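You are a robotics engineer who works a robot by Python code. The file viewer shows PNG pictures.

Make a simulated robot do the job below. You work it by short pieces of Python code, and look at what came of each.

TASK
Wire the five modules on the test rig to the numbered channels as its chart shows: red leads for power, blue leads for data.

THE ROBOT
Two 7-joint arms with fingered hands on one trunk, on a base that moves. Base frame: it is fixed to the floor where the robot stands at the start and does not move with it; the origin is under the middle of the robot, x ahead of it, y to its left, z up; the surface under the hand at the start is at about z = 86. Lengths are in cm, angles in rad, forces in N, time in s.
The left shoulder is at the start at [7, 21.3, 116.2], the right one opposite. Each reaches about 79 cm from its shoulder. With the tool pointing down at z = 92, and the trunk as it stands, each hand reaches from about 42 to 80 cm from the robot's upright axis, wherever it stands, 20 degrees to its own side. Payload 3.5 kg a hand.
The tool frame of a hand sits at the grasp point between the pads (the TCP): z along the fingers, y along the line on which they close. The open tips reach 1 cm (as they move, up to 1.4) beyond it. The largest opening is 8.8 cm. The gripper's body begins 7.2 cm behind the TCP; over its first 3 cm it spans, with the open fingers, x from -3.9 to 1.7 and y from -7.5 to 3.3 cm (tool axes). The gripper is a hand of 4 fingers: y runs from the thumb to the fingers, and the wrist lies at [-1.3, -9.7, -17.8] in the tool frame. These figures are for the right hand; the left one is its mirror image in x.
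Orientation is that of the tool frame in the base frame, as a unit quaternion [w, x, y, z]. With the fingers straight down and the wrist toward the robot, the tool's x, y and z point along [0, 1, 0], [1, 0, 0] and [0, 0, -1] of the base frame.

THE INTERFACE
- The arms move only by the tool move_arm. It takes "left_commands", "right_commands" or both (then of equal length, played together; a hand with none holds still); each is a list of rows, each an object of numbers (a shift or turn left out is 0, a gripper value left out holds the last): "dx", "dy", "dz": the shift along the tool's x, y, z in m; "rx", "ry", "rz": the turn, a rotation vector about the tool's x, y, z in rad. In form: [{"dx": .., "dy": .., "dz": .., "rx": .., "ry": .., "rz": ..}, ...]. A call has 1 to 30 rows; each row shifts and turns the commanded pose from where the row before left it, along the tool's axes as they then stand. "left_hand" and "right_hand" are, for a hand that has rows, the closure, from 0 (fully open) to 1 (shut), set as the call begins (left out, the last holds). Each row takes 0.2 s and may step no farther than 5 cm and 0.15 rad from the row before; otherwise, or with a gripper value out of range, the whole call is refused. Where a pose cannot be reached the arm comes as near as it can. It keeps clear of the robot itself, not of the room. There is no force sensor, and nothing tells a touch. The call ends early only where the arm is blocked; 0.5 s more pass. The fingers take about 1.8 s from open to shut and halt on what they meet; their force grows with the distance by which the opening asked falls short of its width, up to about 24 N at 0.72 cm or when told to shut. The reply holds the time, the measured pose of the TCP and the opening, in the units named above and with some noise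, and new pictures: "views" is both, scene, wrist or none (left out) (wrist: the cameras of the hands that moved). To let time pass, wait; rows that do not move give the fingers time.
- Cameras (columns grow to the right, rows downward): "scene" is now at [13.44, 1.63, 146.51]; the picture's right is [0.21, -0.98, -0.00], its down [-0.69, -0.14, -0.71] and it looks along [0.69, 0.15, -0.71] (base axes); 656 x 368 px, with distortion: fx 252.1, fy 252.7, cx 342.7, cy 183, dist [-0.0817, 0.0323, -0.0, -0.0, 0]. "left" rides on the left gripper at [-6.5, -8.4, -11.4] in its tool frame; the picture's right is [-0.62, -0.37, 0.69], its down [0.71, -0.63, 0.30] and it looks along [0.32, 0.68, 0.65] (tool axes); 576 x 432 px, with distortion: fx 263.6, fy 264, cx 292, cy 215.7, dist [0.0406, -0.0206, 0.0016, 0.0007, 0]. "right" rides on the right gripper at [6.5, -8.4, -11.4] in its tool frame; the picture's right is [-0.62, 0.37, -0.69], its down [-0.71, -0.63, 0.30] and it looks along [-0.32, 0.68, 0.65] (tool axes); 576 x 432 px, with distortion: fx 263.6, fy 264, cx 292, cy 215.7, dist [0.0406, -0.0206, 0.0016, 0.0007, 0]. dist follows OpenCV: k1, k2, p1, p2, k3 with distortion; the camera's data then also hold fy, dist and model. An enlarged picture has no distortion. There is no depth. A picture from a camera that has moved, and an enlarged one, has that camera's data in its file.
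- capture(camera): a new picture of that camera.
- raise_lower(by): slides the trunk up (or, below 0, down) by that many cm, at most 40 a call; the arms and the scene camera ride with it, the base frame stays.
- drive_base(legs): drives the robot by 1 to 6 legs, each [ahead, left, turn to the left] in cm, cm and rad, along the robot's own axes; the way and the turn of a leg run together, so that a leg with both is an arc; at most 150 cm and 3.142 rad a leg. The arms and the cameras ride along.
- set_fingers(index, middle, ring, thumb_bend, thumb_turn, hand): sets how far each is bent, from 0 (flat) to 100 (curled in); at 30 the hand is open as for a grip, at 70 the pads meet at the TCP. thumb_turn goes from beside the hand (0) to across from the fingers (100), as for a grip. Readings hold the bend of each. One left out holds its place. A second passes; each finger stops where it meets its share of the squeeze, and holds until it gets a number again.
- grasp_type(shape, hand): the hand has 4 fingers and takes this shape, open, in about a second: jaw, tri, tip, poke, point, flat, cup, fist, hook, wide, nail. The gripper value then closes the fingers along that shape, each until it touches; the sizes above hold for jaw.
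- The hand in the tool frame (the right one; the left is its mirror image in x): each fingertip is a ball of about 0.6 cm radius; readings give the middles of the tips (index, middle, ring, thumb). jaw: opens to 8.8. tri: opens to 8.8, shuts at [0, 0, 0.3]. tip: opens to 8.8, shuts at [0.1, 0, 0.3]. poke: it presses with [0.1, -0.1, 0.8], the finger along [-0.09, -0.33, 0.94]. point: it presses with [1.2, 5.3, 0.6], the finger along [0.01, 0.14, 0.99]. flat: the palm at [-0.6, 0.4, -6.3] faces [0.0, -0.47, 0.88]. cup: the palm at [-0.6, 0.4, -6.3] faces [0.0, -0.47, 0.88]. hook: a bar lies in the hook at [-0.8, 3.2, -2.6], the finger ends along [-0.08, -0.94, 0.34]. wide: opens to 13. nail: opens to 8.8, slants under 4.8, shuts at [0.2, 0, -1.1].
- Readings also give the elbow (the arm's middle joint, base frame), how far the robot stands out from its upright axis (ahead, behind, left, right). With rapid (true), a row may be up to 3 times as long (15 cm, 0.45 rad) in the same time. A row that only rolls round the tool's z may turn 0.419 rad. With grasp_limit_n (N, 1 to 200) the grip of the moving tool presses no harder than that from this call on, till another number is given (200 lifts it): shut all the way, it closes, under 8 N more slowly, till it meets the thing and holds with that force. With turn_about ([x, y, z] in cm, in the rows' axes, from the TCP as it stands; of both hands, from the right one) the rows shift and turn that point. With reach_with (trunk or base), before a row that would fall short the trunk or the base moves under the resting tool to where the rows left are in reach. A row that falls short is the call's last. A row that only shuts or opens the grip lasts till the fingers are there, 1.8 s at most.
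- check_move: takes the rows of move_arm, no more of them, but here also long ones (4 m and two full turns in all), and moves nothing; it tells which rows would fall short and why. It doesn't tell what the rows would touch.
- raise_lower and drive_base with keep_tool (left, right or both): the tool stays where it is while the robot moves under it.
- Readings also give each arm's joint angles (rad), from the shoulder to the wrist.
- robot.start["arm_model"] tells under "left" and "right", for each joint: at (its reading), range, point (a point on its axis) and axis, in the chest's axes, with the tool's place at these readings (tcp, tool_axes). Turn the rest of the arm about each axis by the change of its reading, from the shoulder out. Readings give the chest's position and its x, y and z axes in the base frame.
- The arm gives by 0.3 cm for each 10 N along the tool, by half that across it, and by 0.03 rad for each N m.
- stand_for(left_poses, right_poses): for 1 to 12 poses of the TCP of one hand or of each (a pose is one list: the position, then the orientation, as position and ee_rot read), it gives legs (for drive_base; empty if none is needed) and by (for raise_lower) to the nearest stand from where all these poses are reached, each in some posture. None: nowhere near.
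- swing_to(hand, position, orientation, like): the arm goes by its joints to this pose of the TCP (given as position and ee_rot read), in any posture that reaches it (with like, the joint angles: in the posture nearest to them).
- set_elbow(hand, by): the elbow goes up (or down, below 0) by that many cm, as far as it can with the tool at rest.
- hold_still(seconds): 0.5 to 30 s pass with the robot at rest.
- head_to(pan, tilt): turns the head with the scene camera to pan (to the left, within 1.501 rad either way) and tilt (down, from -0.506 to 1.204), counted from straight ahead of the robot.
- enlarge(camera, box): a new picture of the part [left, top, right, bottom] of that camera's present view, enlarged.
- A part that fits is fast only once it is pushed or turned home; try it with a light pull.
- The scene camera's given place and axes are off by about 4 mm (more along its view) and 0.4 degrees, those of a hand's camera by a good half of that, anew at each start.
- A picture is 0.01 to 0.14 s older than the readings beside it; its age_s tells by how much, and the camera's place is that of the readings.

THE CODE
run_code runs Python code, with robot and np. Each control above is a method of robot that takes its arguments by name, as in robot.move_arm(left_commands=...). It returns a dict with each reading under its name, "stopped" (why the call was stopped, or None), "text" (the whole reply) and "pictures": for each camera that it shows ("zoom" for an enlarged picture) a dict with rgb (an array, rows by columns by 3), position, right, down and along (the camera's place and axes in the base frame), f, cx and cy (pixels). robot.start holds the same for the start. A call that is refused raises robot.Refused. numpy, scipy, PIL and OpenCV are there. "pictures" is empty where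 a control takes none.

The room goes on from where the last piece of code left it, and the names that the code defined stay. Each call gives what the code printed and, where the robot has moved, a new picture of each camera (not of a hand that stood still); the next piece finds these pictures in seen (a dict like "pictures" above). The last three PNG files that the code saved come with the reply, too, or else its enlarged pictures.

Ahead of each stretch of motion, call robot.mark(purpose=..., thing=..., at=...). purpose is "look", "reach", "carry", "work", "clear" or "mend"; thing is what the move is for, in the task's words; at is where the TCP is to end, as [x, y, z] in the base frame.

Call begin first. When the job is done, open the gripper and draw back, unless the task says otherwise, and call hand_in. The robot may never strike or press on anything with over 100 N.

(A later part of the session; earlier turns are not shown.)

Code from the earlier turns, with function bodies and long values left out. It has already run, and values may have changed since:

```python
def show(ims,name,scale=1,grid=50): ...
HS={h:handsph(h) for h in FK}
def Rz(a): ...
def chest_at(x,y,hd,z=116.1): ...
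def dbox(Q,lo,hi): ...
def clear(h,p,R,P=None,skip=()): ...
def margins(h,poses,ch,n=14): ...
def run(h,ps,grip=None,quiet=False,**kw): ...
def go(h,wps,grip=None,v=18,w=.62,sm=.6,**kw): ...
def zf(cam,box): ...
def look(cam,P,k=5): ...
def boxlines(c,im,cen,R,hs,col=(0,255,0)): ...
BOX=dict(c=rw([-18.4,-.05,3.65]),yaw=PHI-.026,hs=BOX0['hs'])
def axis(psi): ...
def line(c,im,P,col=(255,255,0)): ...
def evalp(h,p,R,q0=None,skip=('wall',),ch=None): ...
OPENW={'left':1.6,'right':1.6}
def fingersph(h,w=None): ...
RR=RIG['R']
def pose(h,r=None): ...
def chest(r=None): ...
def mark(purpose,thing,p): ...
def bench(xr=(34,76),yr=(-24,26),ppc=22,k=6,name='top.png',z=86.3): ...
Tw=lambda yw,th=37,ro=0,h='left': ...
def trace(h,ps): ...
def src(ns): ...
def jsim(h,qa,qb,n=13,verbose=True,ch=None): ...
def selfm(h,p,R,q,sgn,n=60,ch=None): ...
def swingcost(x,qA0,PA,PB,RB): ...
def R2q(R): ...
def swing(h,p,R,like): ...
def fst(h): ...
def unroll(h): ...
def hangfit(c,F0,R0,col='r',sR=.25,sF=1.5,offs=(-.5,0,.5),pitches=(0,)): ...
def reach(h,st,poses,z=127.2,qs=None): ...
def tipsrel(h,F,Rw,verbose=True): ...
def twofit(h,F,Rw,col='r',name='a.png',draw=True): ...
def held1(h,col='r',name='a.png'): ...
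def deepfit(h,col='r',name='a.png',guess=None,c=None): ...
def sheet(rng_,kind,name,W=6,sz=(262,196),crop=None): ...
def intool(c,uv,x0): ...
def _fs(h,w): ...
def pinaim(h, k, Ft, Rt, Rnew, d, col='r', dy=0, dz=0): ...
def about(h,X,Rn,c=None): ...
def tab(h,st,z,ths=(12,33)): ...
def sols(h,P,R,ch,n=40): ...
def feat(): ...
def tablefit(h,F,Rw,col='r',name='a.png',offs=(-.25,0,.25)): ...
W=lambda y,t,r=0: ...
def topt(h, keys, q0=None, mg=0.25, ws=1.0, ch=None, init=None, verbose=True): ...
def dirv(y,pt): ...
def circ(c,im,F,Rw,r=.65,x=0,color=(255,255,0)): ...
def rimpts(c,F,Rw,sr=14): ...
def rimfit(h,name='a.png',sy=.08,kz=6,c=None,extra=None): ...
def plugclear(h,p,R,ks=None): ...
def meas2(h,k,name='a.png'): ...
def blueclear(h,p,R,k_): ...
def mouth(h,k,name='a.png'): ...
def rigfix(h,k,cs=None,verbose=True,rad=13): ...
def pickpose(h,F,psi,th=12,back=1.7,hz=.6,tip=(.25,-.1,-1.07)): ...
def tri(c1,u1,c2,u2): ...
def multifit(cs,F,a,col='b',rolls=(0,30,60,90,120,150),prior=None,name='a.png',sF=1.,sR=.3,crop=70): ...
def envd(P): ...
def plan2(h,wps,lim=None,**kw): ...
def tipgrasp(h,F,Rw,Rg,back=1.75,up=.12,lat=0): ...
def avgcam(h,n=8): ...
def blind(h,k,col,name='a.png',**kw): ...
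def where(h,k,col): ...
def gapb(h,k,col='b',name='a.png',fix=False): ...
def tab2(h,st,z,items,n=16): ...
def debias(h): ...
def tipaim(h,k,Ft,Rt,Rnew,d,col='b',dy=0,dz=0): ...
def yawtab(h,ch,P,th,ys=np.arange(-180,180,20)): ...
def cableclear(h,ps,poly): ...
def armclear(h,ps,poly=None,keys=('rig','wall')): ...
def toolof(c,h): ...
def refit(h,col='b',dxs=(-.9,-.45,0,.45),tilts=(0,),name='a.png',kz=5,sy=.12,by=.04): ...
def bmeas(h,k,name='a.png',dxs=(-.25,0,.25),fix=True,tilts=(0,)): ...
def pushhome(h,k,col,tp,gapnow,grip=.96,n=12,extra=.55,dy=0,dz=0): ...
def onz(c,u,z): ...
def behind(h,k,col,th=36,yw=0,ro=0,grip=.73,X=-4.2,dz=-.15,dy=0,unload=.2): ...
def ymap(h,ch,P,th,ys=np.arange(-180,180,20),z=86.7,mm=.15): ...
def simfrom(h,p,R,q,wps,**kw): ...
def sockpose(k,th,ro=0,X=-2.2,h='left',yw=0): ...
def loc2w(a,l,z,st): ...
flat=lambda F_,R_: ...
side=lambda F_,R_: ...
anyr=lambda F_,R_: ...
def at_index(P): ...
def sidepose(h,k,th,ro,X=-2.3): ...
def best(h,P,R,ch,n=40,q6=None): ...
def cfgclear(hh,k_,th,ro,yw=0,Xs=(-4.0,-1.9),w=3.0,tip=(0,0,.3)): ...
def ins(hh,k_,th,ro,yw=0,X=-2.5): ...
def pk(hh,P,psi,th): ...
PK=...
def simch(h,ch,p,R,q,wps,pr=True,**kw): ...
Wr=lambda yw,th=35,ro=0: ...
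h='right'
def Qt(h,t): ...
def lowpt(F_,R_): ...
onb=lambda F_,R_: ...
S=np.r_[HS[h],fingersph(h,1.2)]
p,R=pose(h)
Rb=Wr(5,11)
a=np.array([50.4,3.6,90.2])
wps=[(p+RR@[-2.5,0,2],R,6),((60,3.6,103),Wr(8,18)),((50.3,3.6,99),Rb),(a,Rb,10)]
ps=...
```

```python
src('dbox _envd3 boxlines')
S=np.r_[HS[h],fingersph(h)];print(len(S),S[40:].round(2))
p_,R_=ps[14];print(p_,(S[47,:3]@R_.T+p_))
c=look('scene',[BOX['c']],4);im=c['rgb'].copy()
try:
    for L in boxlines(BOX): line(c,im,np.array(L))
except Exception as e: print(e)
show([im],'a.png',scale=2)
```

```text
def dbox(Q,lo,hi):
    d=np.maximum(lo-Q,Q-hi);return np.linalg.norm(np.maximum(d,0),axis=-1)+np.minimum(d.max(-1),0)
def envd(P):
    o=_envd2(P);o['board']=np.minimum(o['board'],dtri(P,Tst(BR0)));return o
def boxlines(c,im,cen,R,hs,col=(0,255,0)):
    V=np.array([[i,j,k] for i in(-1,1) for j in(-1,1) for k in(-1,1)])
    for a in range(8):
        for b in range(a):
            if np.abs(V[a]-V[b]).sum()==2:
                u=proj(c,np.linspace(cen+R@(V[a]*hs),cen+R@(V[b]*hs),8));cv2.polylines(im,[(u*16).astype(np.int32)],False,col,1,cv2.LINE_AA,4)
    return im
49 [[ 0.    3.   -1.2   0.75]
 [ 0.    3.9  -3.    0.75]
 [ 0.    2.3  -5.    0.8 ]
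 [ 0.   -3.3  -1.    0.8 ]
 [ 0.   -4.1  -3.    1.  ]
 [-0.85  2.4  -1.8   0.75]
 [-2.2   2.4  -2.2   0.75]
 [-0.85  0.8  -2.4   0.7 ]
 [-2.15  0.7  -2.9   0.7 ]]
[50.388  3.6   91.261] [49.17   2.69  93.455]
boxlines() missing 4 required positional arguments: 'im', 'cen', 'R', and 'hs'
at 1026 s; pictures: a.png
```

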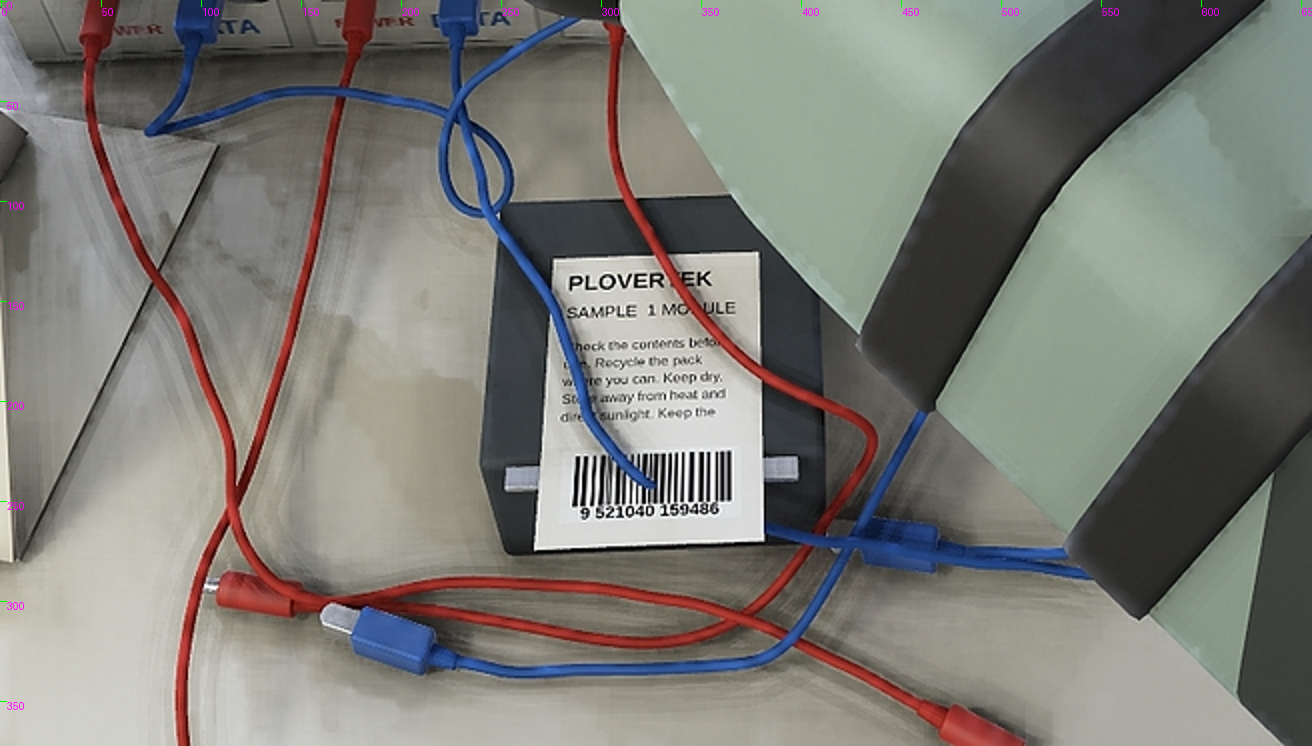

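```python
p,R=pose(h)
ps=plan2(h,wps,v=16,lim=dict(box=-2))
if plan2.ok:
    mark('clear','blue plug in module C DATA',wps[0][0]);ps=[(p,R)]*3+ps
    run(h,ps[:8],grip=.72,grasp_limit_n=10,quiet=True)
    mark('reach','black box that was moved aside',a);run(h,ps[8:]);fst(h)
    cs=bench((40,80),(-26,26),ppc=18,name='top.png')
```

```text
sim rows 17 err 0.00 margin 0.12 q [ 1.79 -0.28  0.56  1.5   1.18 -0.53  2.13] elbow [ 43.   2. 131.] {'rig': (3.7, 43, 0), 'board': (10.1, 0, 0), 'table': (4.3, 43, 16), 'wall': (40.7, 54, 6), 'box': (-1.0, 47, 14)} 
check: every row is in reach 
STOP stopped in row 11 (right hand): the arm was blocked; the commanded pose is now the measured one
time: 1032.3
left_position: [8.94, 43.52, 110.17]
left_ee_rot: [0.026, -0.594, 0.804, 0.022]
left_opening: 2.1
left_shape: tip
left_bend: [57.0, 93.0, 95.0, 60.0, 100.0]
left_fingertips: [[0.08, 1.79, 0.41], [0.69, -0.31, -3.9], [2.18, -0.59, -4.7], [0.01, -2.0, 0.36]]
left_joint angles: [2.717, 0.482, 0.066, 2.269, 1.216, -0.438, 1.625]
left_elbow: [5.42, 31.45, 149.91]
right_position: [51.04, 3.51, 94.5]
right_ee_rot: [-0.005, 0.993, 0.037, 0.109]
right_opening: 2.59
right_shape: tip
right_bend: [58.0, 93.0, 95.0, 59.0, 100.0]
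right_fingertips: [[-0.01, 1.95, 0.32], [-0.82, -0.37, -3.95], [-2.03, -0.55, -4.66], [0.12, -1.85, 0.15]]
right_joint angles: [1.904, -0.237, 0.641, 1.599, 1.248, -0.545, 2.138]
right_elbow: [43.84, 0.59, 134.18]
right joints allow a turn about the tool's z of: [1.396, -0.524]
trunk travel left (down, up): [-83.6, 0.4]
robot x, y, heading: [8.47, -9.03, 0.593]
stands out: [52.3, 26.5, 46.1, 27.5]
chest position: [8.3, -8.2, 127.07]
chest axes: [[0.8268, 0.5624, -0.0024], [-0.5624, 0.8268, -0.0015], [0.0011, 0.0026, 1.0]]
head pan, tilt: [-0.55, 0.852]
stopped in row 11 (right hand): the arm was blocked; the commanded pose is now the measured one
t 1032.3 right [51.04  3.51 94.5 ] err [ 0.64 -0.09  4.3 ] [-0.   1.5  0.7] open 2.59 q [ 1.9  -0.24  0.64  1.6   1.25 -0.55  2.14] chest z 127.07
 open 2.59 tips [[-0.01, 1.95, 0.32], [0.12, -1.85, 0.15]] dist 3.81 bend [58.0, 93.0, 95.0, 59.0, 100.0] t 1032.3
at 1032 s; pictures: scene, right, top.png
```

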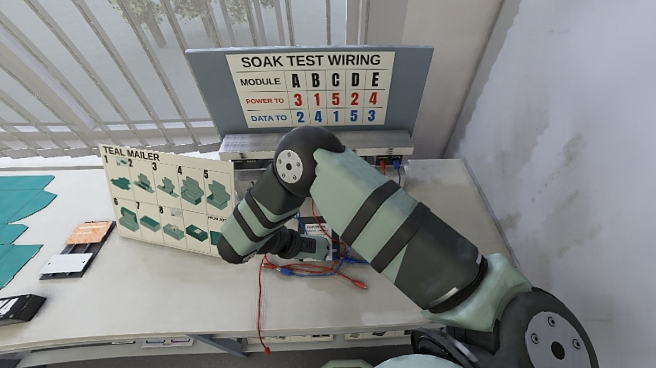

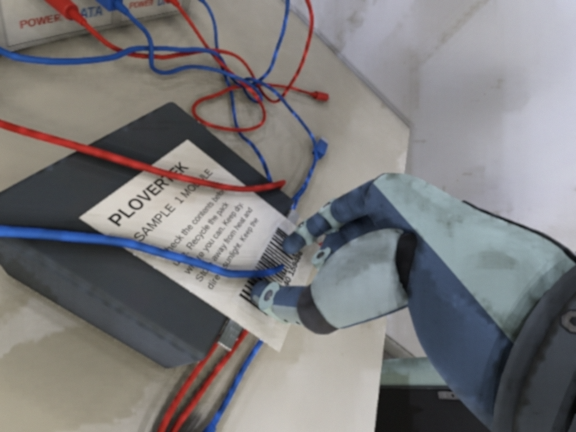

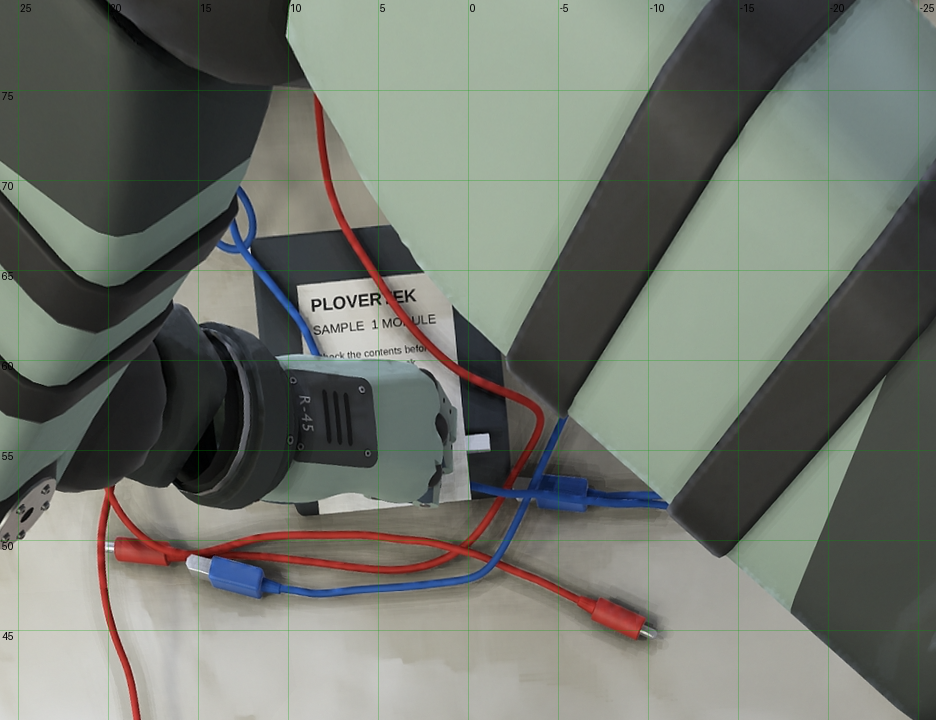

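```python
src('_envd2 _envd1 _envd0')
cr=zf('right',[130,260,330,410]);show([cr],'a.png',scale=2)
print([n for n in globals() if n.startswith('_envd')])
```

```text
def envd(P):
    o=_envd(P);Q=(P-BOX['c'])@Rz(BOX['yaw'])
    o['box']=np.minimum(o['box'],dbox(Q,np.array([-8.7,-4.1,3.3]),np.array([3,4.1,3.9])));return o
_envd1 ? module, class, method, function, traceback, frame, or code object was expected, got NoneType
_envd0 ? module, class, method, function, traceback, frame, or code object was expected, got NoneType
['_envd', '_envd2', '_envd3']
at 1032 s; pictures: a.png
```

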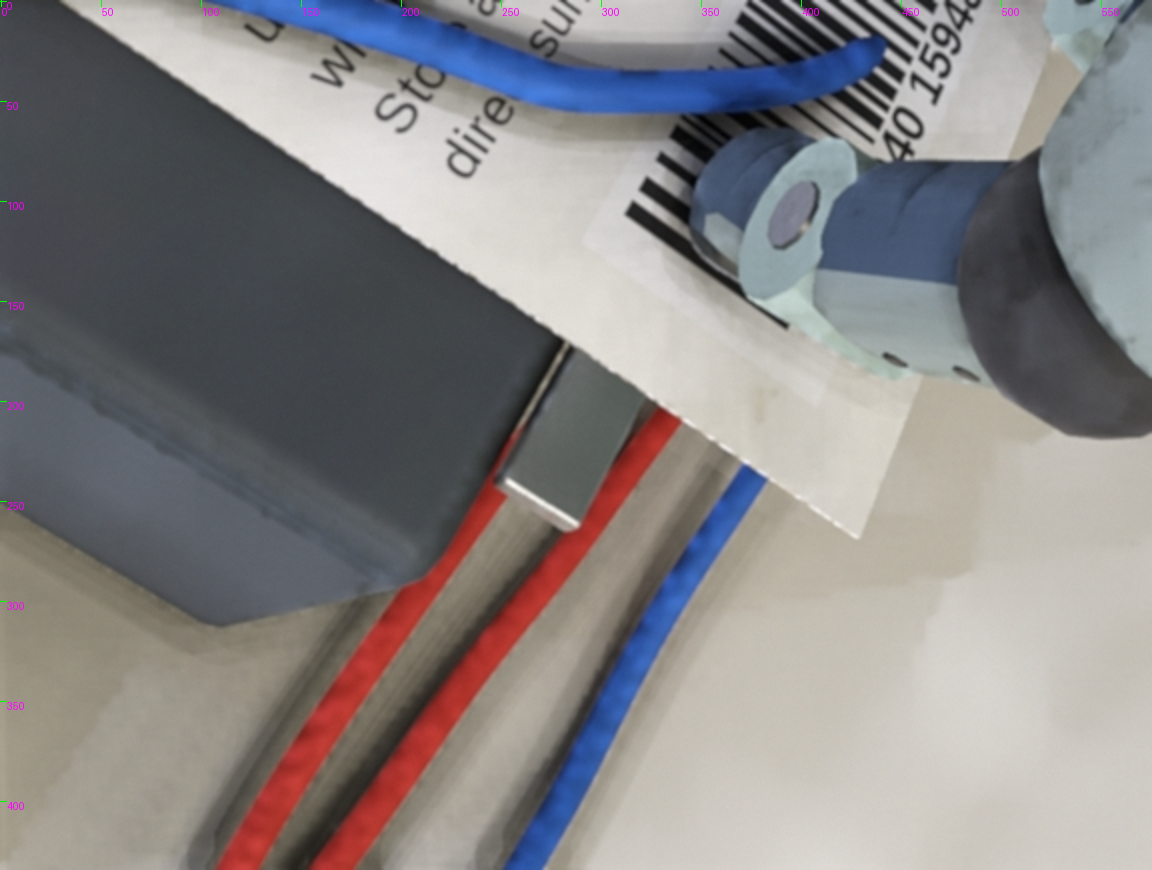

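```python
print(tri(cr,(251,239),c,(252.5,234)),tri(cr,(289,263),c,(252.5,245.5)),'label corner',tri(cr,(429,268),c,(267.5,275)),'box corner',tri(cr,(210,288),c,(241,232)),tri(cr,(108,312),c,(253,276)))
OPENW.update(left=3.8,right=3.8)
for st in ((8.4,-9,.59),(3,-9,.59),(3,-9,.3),(0,-9,.3),(3,-9,.1),(0,-9,.1),(3,-9,-.2),(0,-9,-.2)):
  for z in (118,127):
    ch=chest_at(*st,z);o=[]
    for hh in ('right','left'):
        it=[(np.array([x_,3.6,88.3]),Tw(5,th,0,hh)) for th in (30,45) for x_ in (51,58.8)];m=margins(hh,it,ch,n=14);o.append(hh+' '+str(m.round(2)))
    print(st,z,*o)
```

```text
(array([51.285,  8.408, 93.557]), np.float64(0.14004648568857922)) (array([50.497,  8.293, 93.447]), np.float64(0.1285010588288418)) label corner (array([48.333,  6.934, 93.706]), np.float64(0.036743579916373524)) box corner (array([51.394,  9.266, 93.487]), np.float64(0.05936692258504368)) (array([51.459,  9.337, 86.189]), np.float64(0.07130807005944925))
(8.4, -9, 0.59) 118 right [ 0.02  0.09 -1.    0.01] left [-1.   -1.   -1.    0.08]
(8.4, -9, 0.59) 127 right [-1.    0.08 -1.   -1.  ] left [ 0.14 -1.    0.19 -1.  ]
(3, -9, 0.59) 118 right [ 0.07  0.13 -1.    0.06] left [ 0.06 -1.    0.13 -1.  ]
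(3, -9, 0.59) 127 right [ 0.06  0.13 -1.    0.04] left [ 0.02 -1.    0.08 -1.  ]
(3, -9, 0.3) 118 right [-1. -1. -1. -1.] left [-1.    0.12 -1.    0.17]
(3, -9, 0.3) 127 right [-1.    0.19 -1.    0.21] left [0.1  0.16 0.15 0.22]
(0, -9, 0.3) 118 right [-1.    0.02 -1.    0.04] left [-1.    0.14  0.03  0.24]
(0, -9, 0.3) 127 right [0.01 0.19 0.04 0.26] left [ 0.19 -1.    0.23  0.12]
(3, -9, 0.1) 118 right [-1.    0.02 -1.    0.1 ] left [-1.   -1.   -1.    0.01]
(3, -9, 0.1) 127 right [ 0.07 -1.    0.1  -1.  ] left [-1.    0.2   0.03  0.24]
(0, -9, 0.1) 118 right [-1.   -1.   -1.    0.02] left [-1.    0.07 -1.    0.13]
(0, -9, 0.1) 127 right [ 0.02 -1.    0.05 -1.  ] left [0.07 0.32 0.11 0.36]
(3, -9, -0.2) 118 right [-1. -1. -1. -1.] left [0.21 0.26 0.09 0.17]
(3, -9, -0.2) 127 right [-1. -1. -1. -1.] left [0.2  0.25 0.08 0.16]
(0, -9, -0.2) 118 right [-1. -1. -1. -1.] left [0.23 0.27 0.12 0.19]
(0, -9, -0.2) 127 right [-1. -1. -1. -1.] left [0.23 0.23 0.12 0.19]
at 1032 s; pictures: none, as the robot has not moved
```

```python
BOX['c']=np.array([57.15,3.8,89.85])
p,R=pose(h);Rb=Wr(5,17);a=np.array([49.3,3.3,88.4]);b=np.array([50.7,3.4,88.2])
wps=[(np.array([49.2,3.3,95.0]),Wr(5,12),5),((49.2,3.3,91),Wr(5,14),6),(a,Rb,6),(b,Rb,3)]
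ps=plan2(h,wps,v=6,lim=dict(box=-2));trace(h,ps)
def barclear(p_,R_):
    S=np.r_[HS[h],fingersph(h)];Q=(S[:,:3]@R_.T+p_-BOX['c'])@Rz(BOX['yaw']);d=dbox(Q,np.array([-6.25,-5,2.9]),np.array([-5.3,5,3.7]))-S[:,3];d2=dbox(Q,-BOX['hs'],BOX['hs'])-S[:,3];return round(float(d.min()),1),int(d.argmin()),round(float(d2.min()),1)
print([barclear(*t) for t in ps]);print(barclear(b+[.6,0,0],Rb))
```

```text
sim rows 13 err 0.00 margin 0.08 q [ 1.7  -0.3   0.56  1.46  1.24 -0.42  2.2 ] elbow [ 43.   2. 128.] {'rig': (18.0, 36, 0), 'board': (11.5, 36, 11), 'table': (2.3, 43, 10), 'wall': (41.4, 54, 0), 'box': (-1.1, 35, 8)} 
check: every row is in reach 
0.16/1 0.15/1 0.15/1 0.14/1 0.13/1 0.12/1 0.11/1 0.09/1 0.08/1 0.09/1 0.09/1 0.10/1 0.10/1
[(1.2, 43, 1.5), (1.4, 43, 1.8), (1.8, 43, 2.4), (1.7, 43, 2.5), (1.3, 43, 2.2), (1.2, 43, 2.1), (1.3, 40, 2.1), (1.5, 35, 2.1), (1.3, 35, 2.0), (0.9, 35, 1.5), (0.4, 35, 1.0), (0.1, 35, 0.7), (0.1, 35, 0.7)]
(-0.5, 35, 0.1)
at 1032 s; pictures: scene
```

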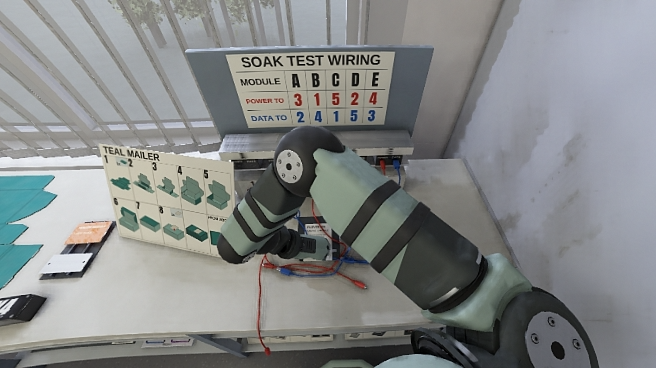

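```python
print(HS[h][30:40].round(1))
for z in (88.2,89,89.6,90.2):
    print(z,[(th,barclear(np.array([51.35,3.4,z]),Wr(5,th)),round(float(evalp(h,np.array([51.35,3.4,z]),Wr(5,th))[1]),2)) for th in (17,21,25)])
```

```text
[[ -1.2  -3.7  -9.7   2.7]
 [ -1.1  -1.5  -8.2   2.6]
 [ -2.3   1.   -6.8   1.5]
 [  0.    1.   -6.8   1.5]
 [  0.4  -3.2  -6.3   1.5]
 [  0.2  -3.2  -4.5   1.3]
 [  6.9  -9.3 -12.2   2.6]
 [  4.   -7.3 -12.    1. ]
 [  5.5 -10.  -14.5   0.6]
 [  3.5  -8.5 -14.5   0.6]]
88.2 [(17, (-0.6, 35, 0.0), 0.09), (21, (-0.2, 35, 0.1), 0.07), (25, (0.1, 35, 0.2), 0.04)]
89 [(17, (-0.6, 35, 0.0), 0.1), (21, (-0.3, 35, 0.1), 0.07), (25, (0.0, 35, 0.2), 0.04)]
89.6 [(17, (-0.5, 35, 0.0), 0.1), (21, (-0.2, 44, 0.1), 0.08), (25, (-0.0, 44, 0.2), 0.05)]
90.2 [(17, (-0.5, 44, 0.0), 0.11), (21, (-0.3, 44, 0.1), 0.08), (25, (-0.1, 44, 0.2), 0.05)]
at 1032 s; pictures: none, as the robot has not moved
```

```python
Rb=Wr(8,21)
wps=[(np.array([49.2,3.3,95.0]),Wr(6,12),5),((49.2,3.3,91),Wr(7,14),6),((49.5,3.3,88.5),Wr(8,17),6),((51,3.4,88.3),Rb,3),((54.3,3.4,88.3),Wr(7,23),2.5)]
ps=plan2(h,wps,v=6,lim=dict(box=-9));trace(h,ps)
if plan2.ok:
    mark('mend','black box: push it back toward where it stood',wps[-1][0]);run(h,ps);fst(h)
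    cs=bench((40,80),(-26,26),ppc=18,name='top.png')
```

```text
sim rows 20 err 0.00 margin 0.08 q [ 1.68 -0.3   0.51  1.41  1.26 -0.33  2.18] elbow [ 43.   2. 128.] {'rig': (17.7, 36, 18), 'board': (11.2, 36, 17), 'table': (2.3, 43, 12), 'wall': (41.4, 54, 0), 'box': (-2.8, 40, 18)} 
check: every row is in reach 
0.16/1 0.15/1 0.15/1 0.14/1 0.13/1 0.12/1 0.11/1 0.09/1 0.08/1 0.08/1 0.08/1 0.08/1 0.08/1 0.09/1 0.09/1 0.09/1 0.10/1 0.10/1 0.10/1 0.10/1
STOP stopped in row 8 (right hand): the arm was blocked; the commanded pose is now the measured one
time: 1034.3
left_position: [9.44, 43.6, 109.9]
left_ee_rot: [0.025, -0.592, 0.805, 0.022]
left_opening: 2.1
left_shape: tip
left_bend: [57.0, 93.0, 95.0, 60.0, 100.0]
left_fingertips: [[0.08, 1.79, 0.41], [0.69, -0.31, -3.9], [2.18, -0.59, -4.7], [0.01, -2.0, 0.36]]
left_joint angles: [2.716, 0.478, 0.068, 2.265, 1.216, -0.442, 1.623]
left_elbow: [5.63, 31.61, 149.73]
right_position: [49.62, 3.53, 94.11]
right_ee_rot: [-0.009, 0.991, 0.056, 0.125]
right_opening: 2.16
right_shape: tip
right_bend: [72.0, 96.0, 98.0, 62.0, 100.0]
right_fingertips: [[0.25, 0.55, -0.08], [-0.74, -0.27, -4.28], [-2.15, -0.58, -4.97], [0.06, -0.61, -0.13]]
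right_joint angles: [1.906, -0.257, 0.675, 1.672, 1.253, -0.49, 2.218]
right_elbow: [43.46, 0.79, 134.18]
right joints allow a turn about the tool's z of: [1.222, -0.349]
trunk travel left (down, up): [-83.6, 0.4]
robot x, y, heading: [8.5, -9.02, 0.593]
stands out: [50.6, 26.5, 45.9, 27.7]
chest position: [8.66, -8.04, 127.08]
chest axes: [[0.827, 0.5622, -0.0052], [-0.5622, 0.827, -0.0007], [0.0039, 0.0035, 1.0]]
head pan, tilt: [-0.55, 0.852]
stopped in row 8 (right hand): the arm was blocked; the commanded pose is now the measured one
t 1034.3 right [49.62  3.53 94.11] err [-4.68  0.13  5.81] [ 0.  -8.6  0.5] open 2.16 q [ 1.91 -0.26  0.68  1.67  1.25 -0.49  2.22] chest z 127.08
 open 2.16 tips [[0.25, 0.55, -0.08], [0.06, -0.61, -0.13]] dist 1.18 bend [72.0, 96.0, 98.0, 62.0, 100.0] t 1034.3
at 1034 s; pictures: scene, right, left, top.png
```

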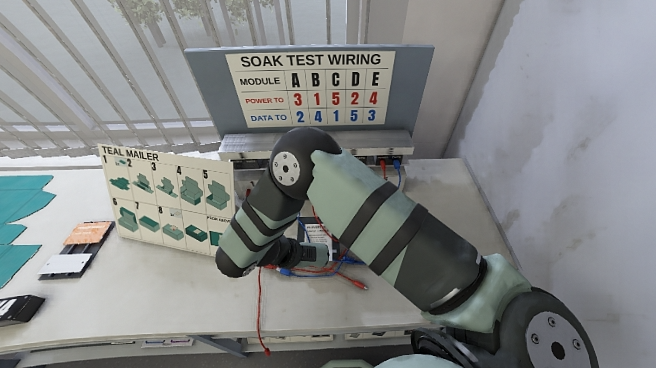

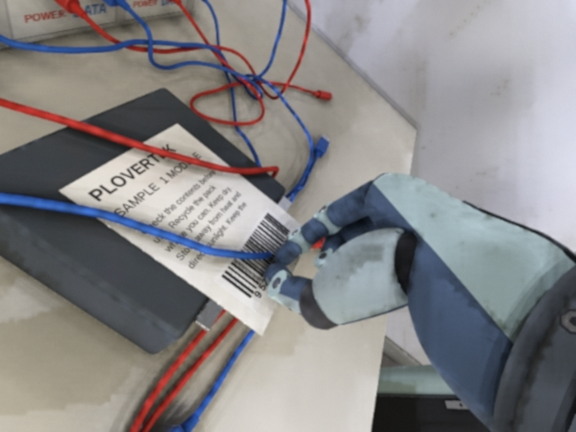

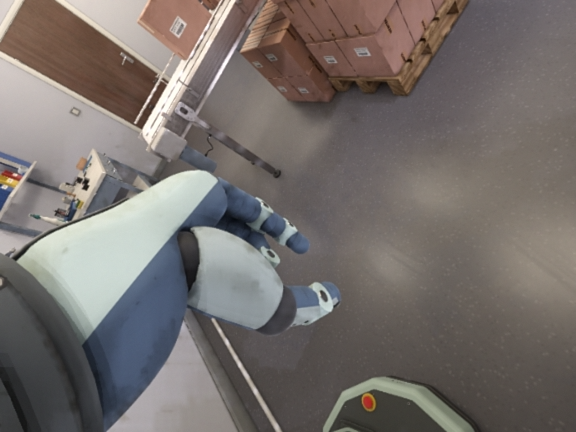

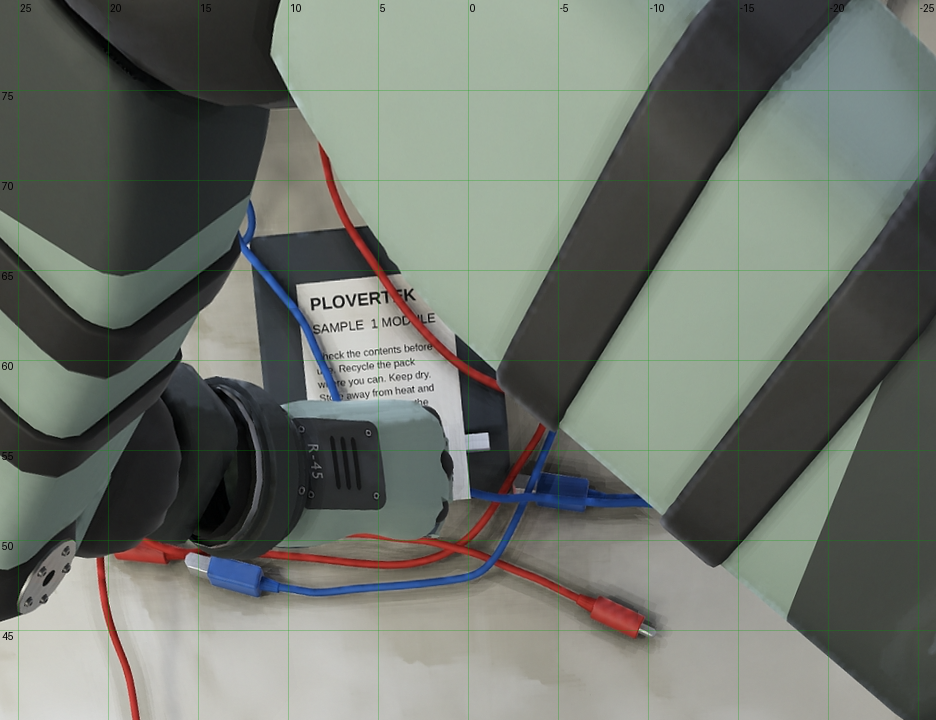

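```python
p,R=pose(h);q=p+[0,0,3.5]
mark('mend','black box: lift the hand off its label',q)
go(h,[(q,R)],v=6,sm=.3);fst(h)
cr=look(h,[BOX['c']+[-4,0,3]],2.2);show([cr],'a.png',scale=2)
```

```text
t 1035.7 right [49.39  3.34 97.53] err [-0.23 -0.19 -0.08] [-0.2  0.1 -0. ] open 2.69 q [ 2.   -0.23  0.72  1.74  1.28 -0.54  2.21] chest z 127.1
 open 2.69 tips [[0.03, 1.96, 0.47], [0.03, -1.99, 0.21]] dist 3.96 bend [58.0, 93.0, 95.0, 57.0, 100.0] t 1035.7
at 1036 s; pictures: scene, right, left, a.png
```

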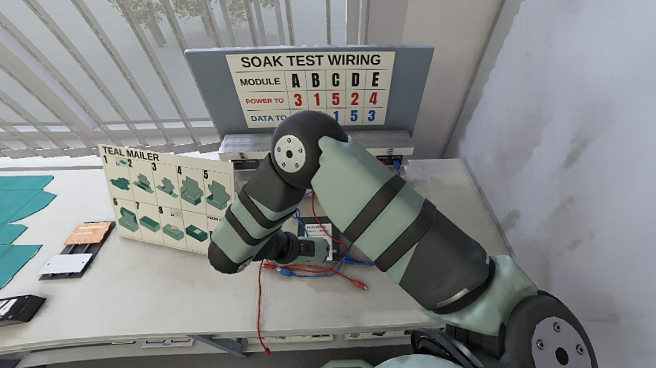

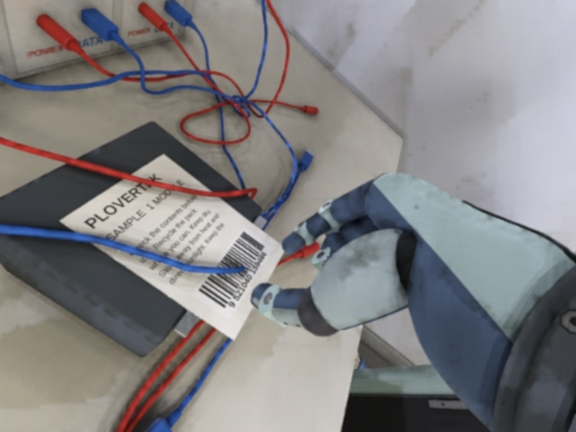

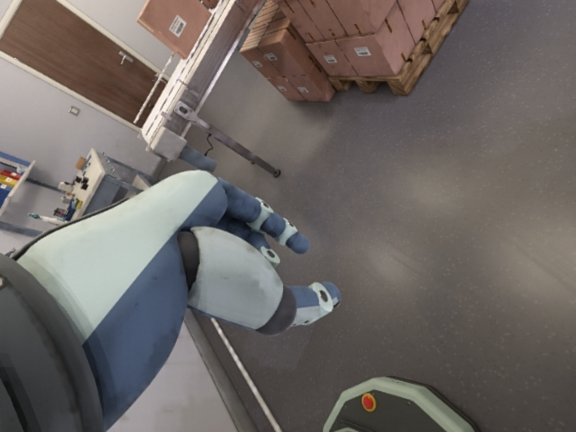

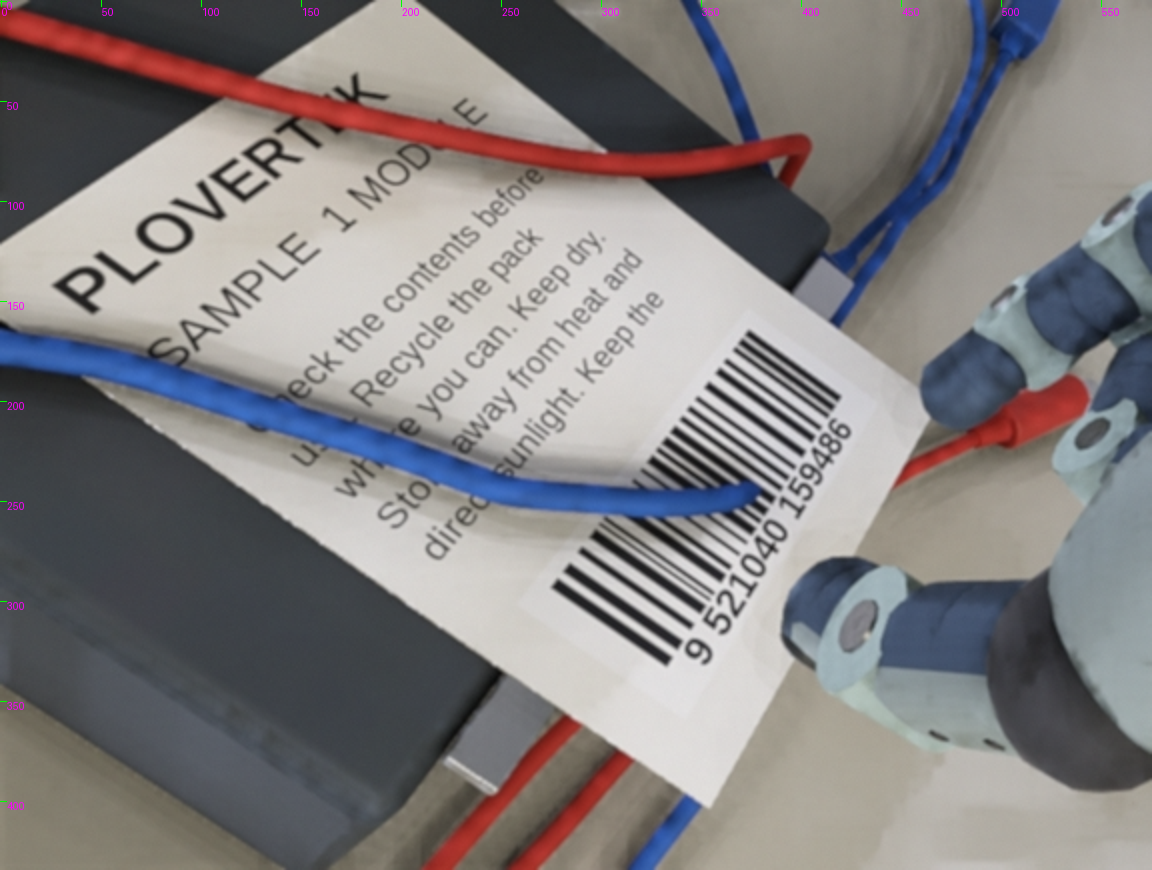

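```python
def labelclear(hh,p_,R_,w=3.8,c=None):
    c=BOX['c'] if c is None else c
    S=np.r_[HS[hh],fingersph(hh,w)];Q=(S[:,:3]@R_.T+p_-c)@Rz(BOX['yaw']);d=dbox(Q,np.array([-8.9,-4.1,3.3]),np.array([3,4.1,3.95]))-S[:,3];return round(float(d.min()),1),int(d.argmin())
for th in (40,45,50,55):
    p_=np.array([51.2,3.4,87.9]);R_=Tw(4.3,th);print(th,labelclear('left',p_,R_),clear('left',p_,R_)['table'])
res=[]
for x in (-5,-1,3):
  for y in (-9,-3):
    for hd in (-.3,-.1,.1,.3):
        ch=chest_at(x,y,hd,127)
        L=[(np.array([x_,3.4,87.9]),Tw(4.3,48)) for x_ in (46.5,58.5)]+[pk('left',(53.66,-22.6),-79,37),ins('left','AD',33,0,X=-2),pk('left',*PK['R3a']),ins('left','BP',28,0,X=-2),pk('left',*PK['R2b']),ins('left','AP',28,0,X=-2)]
        Rr=[(np.array([x_,3.4,87.9]),Wr(4.3,48)) for x_ in (46.5,58.5)]+[pk('right',*PK['B1b']),ins('right','DD',42,90,X=-2),pk('right',*PK['P4']),ins('right','BD',42,90,X=-2)]
        print((x,y,hd),'L push,B5b,AD,R3a,BP,R2b,AP',margins('left',L,ch,n=16).round(2),'R push,B1b,DD,P4,BD',margins('right',Rr,ch,n=16).round(2))
```

```text
40 (-0.7, 34) (1.3, 46)
45 (-0.2, 34) (1.1, 46)
50 (0.4, 34) (0.8, 46)
55 (0.9, 34) (0.5, 46)
(-5, -9, -0.3) L push,B5b,AD,R3a,BP,R2b,AP [0.13 0.27 0.88 0.53 0.65 0.53 0.57 0.67] R push,B1b,DD,P4,BD [-1.   -1.   -1.   -1.    0.28 -1.  ]
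(-5, -9, -0.1) L push,B5b,AD,R3a,BP,R2b,AP [ 0.05  0.46  0.62  0.37  0.84 -1.    0.34 -1.  ] R push,B1b,DD,P4,BD [-1.   -1.    0.08 -1.    0.6  -1.  ]
(-5, -9, 0.1) L push,B5b,AD,R3a,BP,R2b,AP [ 0.14  0.3   0.3  -1.    0.75 -1.   -1.   -1.  ] R push,B1b,DD,P4,BD [ 0.04 -1.    0.37 -1.    0.9  -1.  ]
(-5, -9, 0.3) L push,B5b,AD,R3a,BP,R2b,AP [ 0.28 -1.   -1.   -1.    0.46 -1.   -1.   -1.  ] R push,B1b,DD,P4,BD [ 0.06 -1.    0.64  0.62  0.9  -1.  ]
(-5, -3, -0.3) L push,B5b,AD,R3a,BP,R2b,AP [0.06 0.25 0.7  0.54 0.74 0.41 0.46 0.6 ] R push,B1b,DD,P4,BD [-1.   -1.    0.05 -1.    0.45 -1.  ]
(-5, -3, -0.1) L push,B5b,AD,R3a,BP,R2b,AP [ 0.01  0.4   0.41  0.3   0.84 -1.    0.31  0.16] R push,B1b,DD,P4,BD [ 0.04 -1.    0.32 -1.    0.72 -1.  ]
(-5, -3, 0.1) L push,B5b,AD,R3a,BP,R2b,AP [ 0.13 -1.    0.02 -1.    0.54 -1.   -1.   -1.  ] R push,B1b,DD,P4,BD [ 0.12 -1.    0.58 -1.    1.02 -1.  ]
(-5, -3, 0.3) L push,B5b,AD,R3a,BP,R2b,AP [ 0.15 -1.   -1.   -1.    0.26 -1.   -1.   -1.  ] R push,B1b,DD,P4,BD [-1.    0.38  0.83  0.65  0.84  0.16]
(-1, -9, -0.3) L push,B5b,AD,R3a,BP,R2b,AP [0.09 0.21 0.83 0.66 0.51 0.55 0.45 0.7 ] R push,B1b,DD,P4,BD [-1.   -1.   -1.   -1.    0.41 -1.  ]
(-1, -9, -0.1) L push,B5b,AD,R3a,BP,R2b,AP [-1.    0.25  0.68  0.41  0.69  0.3   0.34  0.52] R push,B1b,DD,P4,BD [-1.   -1.    0.16 -1.    0.69 -1.  ]
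(-1, -9, 0.1) L push,B5b,AD,R3a,BP,R2b,AP [ 0.04  0.39  0.38  0.28  0.81 -1.    0.23 -1.  ] R push,B1b,DD,P4,BD [ 0.09 -1.    0.41  0.6   0.9  -1.  ]
(-1, -9, 0.3) L push,B5b,AD,R3a,BP,R2b,AP [ 0.15  0.09  0.11 -1.    0.55 -1.   -1.   -1.  ] R push,B1b,DD,P4,BD [-1.    0.23  0.63  1.02  0.75  0.41]
(-1, -3, -0.3) L push,B5b,AD,R3a,BP,R2b,AP [0.01 0.14 0.75 0.56 0.61 0.43 0.5  0.65] R push,B1b,DD,P4,BD [-1.   -1.    0.15 -1.    0.56 -1.  ]
(-1, -3, -0.1) L push,B5b,AD,R3a,BP,R2b,AP [-1.    0.25  0.48  0.4   0.79  0.26  0.26  0.45] R push,B1b,DD,P4,BD [ 0.11 -1.    0.38 -1.    0.86 -1.  ]
(-1, -3, 0.1) L push,B5b,AD,R3a,BP,R2b,AP [ 0.01  0.17  0.18  0.3   0.64 -1.    0.12 -1.  ] R push,B1b,DD,P4,BD [ 0.01  0.17  0.59  0.68  0.85 -1.  ]
(-1, -3, 0.3) L push,B5b,AD,R3a,BP,R2b,AP [ 0.14 -1.   -1.   -1.    0.35 -1.   -1.   -1.  ] R push,B1b,DD,P4,BD [-1.    0.3   0.81  1.04  0.7   0.7 ]
(3, -9, -0.3) L push,B5b,AD,R3a,BP,R2b,AP [0.04 0.17 0.78 0.71 0.39 0.59 0.41 0.71] R push,B1b,DD,P4,BD [-1.   -1.   -1.   -1.    0.49 -1.  ]
(3, -9, -0.1) L push,B5b,AD,R3a,BP,R2b,AP [-1.    0.15  0.71  0.54  0.54  0.33  0.36  0.29] R push,B1b,DD,P4,BD [-1.   -1.    0.21  0.38  0.76 -1.  ]
(3, -9, 0.1) L push,B5b,AD,R3a,BP,R2b,AP [-1.    0.26  0.46  0.43  0.72  0.29  0.18  0.34] R push,B1b,DD,P4,BD [-1.   -1.    0.42  0.84  0.77  0.04]
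(3, -9, 0.3) L push,B5b,AD,R3a,BP,R2b,AP [ 0.05  0.25  0.2  -1.    0.53 -1.    0.03 -1.  ] R push,B1b,DD,P4,BD [-1.    0.21  0.64  1.13  0.62  0.61]
(3, -3, -0.3) L push,B5b,AD,R3a,BP,R2b,AP [-1.    0.1   0.77  0.51  0.48  0.49  0.46  0.52] R push,B1b,DD,P4,BD [-1.   -1.    0.22 -1.    0.67 -1.  ]
(3, -3, -0.1) L push,B5b,AD,R3a,BP,R2b,AP [-1.    0.12  0.52  0.41  0.65  0.23  0.33  0.43] R push,B1b,DD,P4,BD [ 0.02 -1.    0.39  0.54  0.87 -1.  ]
(3, -3, 0.1) L push,B5b,AD,R3a,BP,R2b,AP [-1.    0.27  0.27  0.33  0.68  0.31  0.12  0.39] R push,B1b,DD,P4,BD [-1.    0.25  0.63  0.97  0.7   0.42]
(3, -3, 0.3) L push,B5b,AD,R3a,BP,R2b,AP [ 0.03  0.02 -1.   -1.    0.45 -1.   -1.   -1.  ] R push,B1b,DD,P4,BD [-1.    0.1   0.75  1.17  0.59  0.83]
at 1036 s; pictures: none, as the robot has not moved
```

```python
names='push0 push1 B5b AD B1b DDr DD0 P4 BD0 R3a BP R2b AP DP R4a CP'
L=[(np.array([x_,3.4,87.9]),Tw(4.3,53)) for x_ in (47,58.5)]+[pk('left',(53.66,-22.6),-79,37),ins('left','AD',33,0,X=-2),pk('left',*PK['B1b']),ins('left','DD',40,-90,X=-2),ins('left','DD',33,0,X=-2),pk('left',*PK['P4']),ins('left','BD',33,0,X=-2),pk('left',*PK['R3a']),ins('left','BP',28,0,X=-2),pk('left',*PK['R2b']),ins('left','AP',28,0,X=-2),ins('left','DP',28,0,X=-2),pk('left',*PK['R4a']),ins('left','CP',28,0,X=-2)]
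print(names)
for x in (-9,-5,-1):
  for y in (-11,):
    for hd in (-.75,-.6,-.45,-.3):
      for z in (120,127):
        print((x,y,hd,z),' '.join('%.2f'%v if v>0 else ' -- ' for v in margins('left',L,chest_at(x,y,hd,z),n=20)))
print([(th,cfgclear('left',k_,th,-90)) for k_ in ('BD','DD') for th in (25,35,45,55)])
print([(th,cfgclear('left','AD',th,0)) for th in (20,28,35,42)]);print([(th,cfgclear('left','AP',th,0)) for th in (20,28,35,42)])
```

```text
push0 push1 B5b AD B1b DDr DD0 P4 BD0 R3a BP R2b AP DP R4a CP
(-9, -11, -0.75, 120)  --  0.43 0.58 0.99 0.49 1.02 0.57 0.33 0.82 0.36 0.93 0.69 0.85 0.65 1.07 0.84
(-9, -11, -0.75, 127) 0.07 0.44 0.77 1.01 0.58 1.12 0.54  --  0.96 0.54 0.93 0.63 0.84 0.63 1.01 0.83
(-9, -11, -0.6, 120) 0.09 0.48 0.70 0.93 0.45 1.07  --  0.06 0.81 0.43 0.81 0.59 0.81  --  0.85 0.65
(-9, -11, -0.6, 127) 0.13 0.35 0.88 0.88 0.55 0.99  --   --  0.69 0.60 0.83 0.69 0.74  --  0.75 0.64
(-9, -11, -0.45, 120) 0.22 0.40 0.84 0.73 0.38 0.92  --   --  0.63 0.51 0.66 0.69 0.61  --  0.54 0.39
(-9, -11, -0.45, 127) 0.23 0.38 1.01 0.68 0.51 0.78  --   --  0.61 0.66 0.59 0.65 0.51  --  0.16  -- 
(-9, -11, -0.3, 120) 0.17 0.30 0.98 0.53 0.39 0.60  --   --  0.31 0.64  --  0.55  --   --   --   -- 
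(-9, -11, -0.3, 127) 0.15 0.48 0.91 0.33 0.45 0.31  --   --   --  0.78  --  0.46  --   --   --   -- 
(-5, -11, -0.75, 120)  --  0.34 0.45 0.90 0.42 0.96 0.56 0.55 0.73 0.21 0.83 0.49 0.96 0.65 1.06 0.64
(-5, -11, -0.75, 127) 0.02 0.35 0.64 0.97 0.52 1.10 0.58 0.52 0.92 0.41 0.94 0.48 1.08 0.65 1.09 0.77
(-5, -11, -0.6, 120)  --  0.37 0.56 0.81 0.34 1.01 0.42 0.38 0.74 0.28 0.77 0.61 0.90 0.51 0.91 0.66
(-5, -11, -0.6, 127)  --  0.26 0.74 0.89 0.41 1.22 0.43 0.29 0.79 0.47 0.83 0.65 1.01 0.52 0.92 0.63
(-5, -11, -0.45, 120) 0.05 0.30 0.68 0.83 0.37 1.15  --  0.15 0.63 0.37 0.67 0.54 0.75 0.36 0.70 0.50
(-5, -11, -0.45, 127) 0.09 0.27 0.86 0.79 0.33 1.12  --   --  0.55 0.54 0.73 0.62 0.91 0.16 0.61 0.56
(-5, -11, -0.3, 120) 0.13 0.26 0.83 0.50 0.35 1.01  --   --  0.51 0.48 0.58 0.59 0.74  --  0.35 0.35
(-5, -11, -0.3, 127) 0.11 0.29 0.97 0.70 0.35 0.90  --   --  0.52 0.63 0.54 0.61 0.69  --   --  0.36
(-1, -11, -0.75, 120) 0.16 0.17 0.32 0.79 0.34 0.84 0.51 0.58 0.70 0.08 0.70 0.57 0.90 0.49 0.90 0.69
(-1, -11, -0.75, 127) 0.14 0.20 0.53 0.94 0.43 0.91 0.54 0.64 0.84 0.28 0.80 0.59 1.00 0.64 1.02 0.69
(-1, -11, -0.6, 120) 0.02 0.26 0.43 0.73 0.25 0.92 0.42 0.52 0.59 0.14 0.71 0.58 0.76 0.49 0.90 0.65
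(-1, -11, -0.6, 127)  --  0.27 0.62 0.85 0.35 1.00 0.43 0.53 0.69 0.35 0.71 0.59 0.87 0.52 0.94 0.54
(-1, -11, -0.45, 120)  --  0.26 0.55 0.73 0.28 1.03 0.22 0.38 0.48 0.23 0.70 0.54 0.77 0.30 0.74 0.53
(-1, -11, -0.45, 127)  --  0.23 0.73 0.74 0.28 1.12 0.30 0.34 0.67 0.41 0.71 0.51 0.85 0.32 0.72 0.55
(-1, -11, -0.3, 120) 0.03 0.20 0.68 0.70 0.28 1.18 0.28 0.17 0.52 0.34 0.55 0.59 0.78 0.28 0.51 0.38
(-1, -11, -0.3, 127) 0.06 0.19 0.86 0.68 0.27 1.14  --   --  0.54 0.50 0.62 0.60 0.79 0.23 0.42 0.40
[(25, ({'BP': 0.5}, {'rig': 1.2, 'board': -2.7})), (35, ({'BP': 0.7}, {'rig': 1.8, 'board': -1.9})), (45, ({}, {'rig': 2.0, 'board': -1.8})), (55, ({}, {'rig': 2.2, 'board': -2.0})), (25, ({'DP': 0.5}, {'rig': 1.2})), (35, ({'DP': 0.7}, {'rig': 1.8})), (45, ({}, {'rig': 2.0})), (55, ({}, {'rig': 2.2}))]
[(20, ({'AP': 0.7}, {'rig': 1.5, 'board': 0.4})), (28, ({'AP': 0.7}, {'rig': 1.7, 'board': 0.2})), (35, ({'AP': 0.6}, {'rig': 1.8, 'board': 0.1})), (42, ({'AP': 0.6}, {'rig': 2.0, 'board': 0.1}))]
[(20, ({'AD': 0.2}, {'rig': 1.5, 'board': -1.9})), (28, ({'AD': 0.1}, {'rig': 1.7, 'board': -2.4})), (35, ({'AD': 0.1}, {'rig': 1.8, 'board': -2.3})), (42, ({'AD': 0.0}, {'rig': 2.0, 'board': -2.1}))]
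at 1036 s; pictures: none, as the robot has not moved
```

```python
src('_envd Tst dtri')
OPENW['left']=2.4
for yw in (0,5):
  for ro in (0,3):
    for th in (20,28,36):
        print('AD',yw,ro,th,[clear('left',*ins('left','AD',th,ro,yw,X=X))['board'] for X in (-6,-5,-4,-3,-2)])
print(HS['left'][[9,10,11,12,13,32,33]].round(1))
for ro in (15,25,35):
    for th in (15,25):
        print('AP',ro,th,cfgclear('left','AP',th,ro,w=2.2))
OPENW['left']=3.8
```

```text
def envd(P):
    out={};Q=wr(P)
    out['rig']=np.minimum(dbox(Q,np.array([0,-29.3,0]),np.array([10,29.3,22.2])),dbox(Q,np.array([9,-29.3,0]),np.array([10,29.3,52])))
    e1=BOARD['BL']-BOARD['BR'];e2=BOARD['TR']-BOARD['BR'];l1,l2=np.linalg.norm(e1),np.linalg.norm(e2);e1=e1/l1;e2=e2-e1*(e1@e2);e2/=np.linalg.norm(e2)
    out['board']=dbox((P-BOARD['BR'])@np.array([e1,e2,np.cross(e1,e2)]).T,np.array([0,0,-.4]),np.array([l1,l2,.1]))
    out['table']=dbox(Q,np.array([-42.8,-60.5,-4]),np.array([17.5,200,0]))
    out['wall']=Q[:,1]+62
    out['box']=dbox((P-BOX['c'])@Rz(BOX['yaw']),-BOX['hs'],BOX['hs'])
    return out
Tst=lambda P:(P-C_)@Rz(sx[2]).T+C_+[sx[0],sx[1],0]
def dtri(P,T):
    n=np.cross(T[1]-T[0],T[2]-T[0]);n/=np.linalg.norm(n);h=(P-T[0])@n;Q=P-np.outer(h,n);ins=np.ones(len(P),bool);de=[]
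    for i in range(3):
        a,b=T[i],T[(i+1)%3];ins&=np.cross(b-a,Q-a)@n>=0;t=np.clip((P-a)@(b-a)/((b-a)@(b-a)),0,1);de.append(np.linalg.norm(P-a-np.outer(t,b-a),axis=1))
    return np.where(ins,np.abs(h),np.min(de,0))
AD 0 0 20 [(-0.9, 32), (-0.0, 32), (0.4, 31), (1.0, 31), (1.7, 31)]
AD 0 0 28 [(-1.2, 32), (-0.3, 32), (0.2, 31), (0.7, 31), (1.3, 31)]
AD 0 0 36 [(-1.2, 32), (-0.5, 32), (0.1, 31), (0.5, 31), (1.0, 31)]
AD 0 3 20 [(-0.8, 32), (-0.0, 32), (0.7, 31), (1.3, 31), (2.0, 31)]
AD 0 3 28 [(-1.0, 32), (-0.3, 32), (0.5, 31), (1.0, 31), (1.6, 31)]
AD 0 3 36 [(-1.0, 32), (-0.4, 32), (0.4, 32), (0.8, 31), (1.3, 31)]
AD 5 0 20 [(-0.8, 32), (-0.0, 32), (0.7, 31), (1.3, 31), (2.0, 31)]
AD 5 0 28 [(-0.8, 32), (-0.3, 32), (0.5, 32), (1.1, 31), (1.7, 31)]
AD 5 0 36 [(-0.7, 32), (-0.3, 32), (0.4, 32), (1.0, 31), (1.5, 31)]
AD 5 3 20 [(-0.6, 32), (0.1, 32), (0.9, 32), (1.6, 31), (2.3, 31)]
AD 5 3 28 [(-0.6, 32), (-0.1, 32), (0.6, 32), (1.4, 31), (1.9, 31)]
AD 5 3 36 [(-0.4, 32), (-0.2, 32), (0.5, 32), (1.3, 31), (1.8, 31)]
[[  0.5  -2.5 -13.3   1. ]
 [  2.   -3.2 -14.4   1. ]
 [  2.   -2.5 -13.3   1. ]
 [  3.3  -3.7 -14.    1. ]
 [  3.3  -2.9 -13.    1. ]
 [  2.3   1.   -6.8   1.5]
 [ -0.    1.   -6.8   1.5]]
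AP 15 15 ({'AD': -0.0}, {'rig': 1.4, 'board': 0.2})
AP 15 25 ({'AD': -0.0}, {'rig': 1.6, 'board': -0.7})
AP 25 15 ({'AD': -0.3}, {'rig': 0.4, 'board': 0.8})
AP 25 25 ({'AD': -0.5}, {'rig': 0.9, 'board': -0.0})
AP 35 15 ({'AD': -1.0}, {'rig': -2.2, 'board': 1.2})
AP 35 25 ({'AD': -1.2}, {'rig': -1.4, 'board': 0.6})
at 1036 s; pictures: none, as the robot has not moved
```

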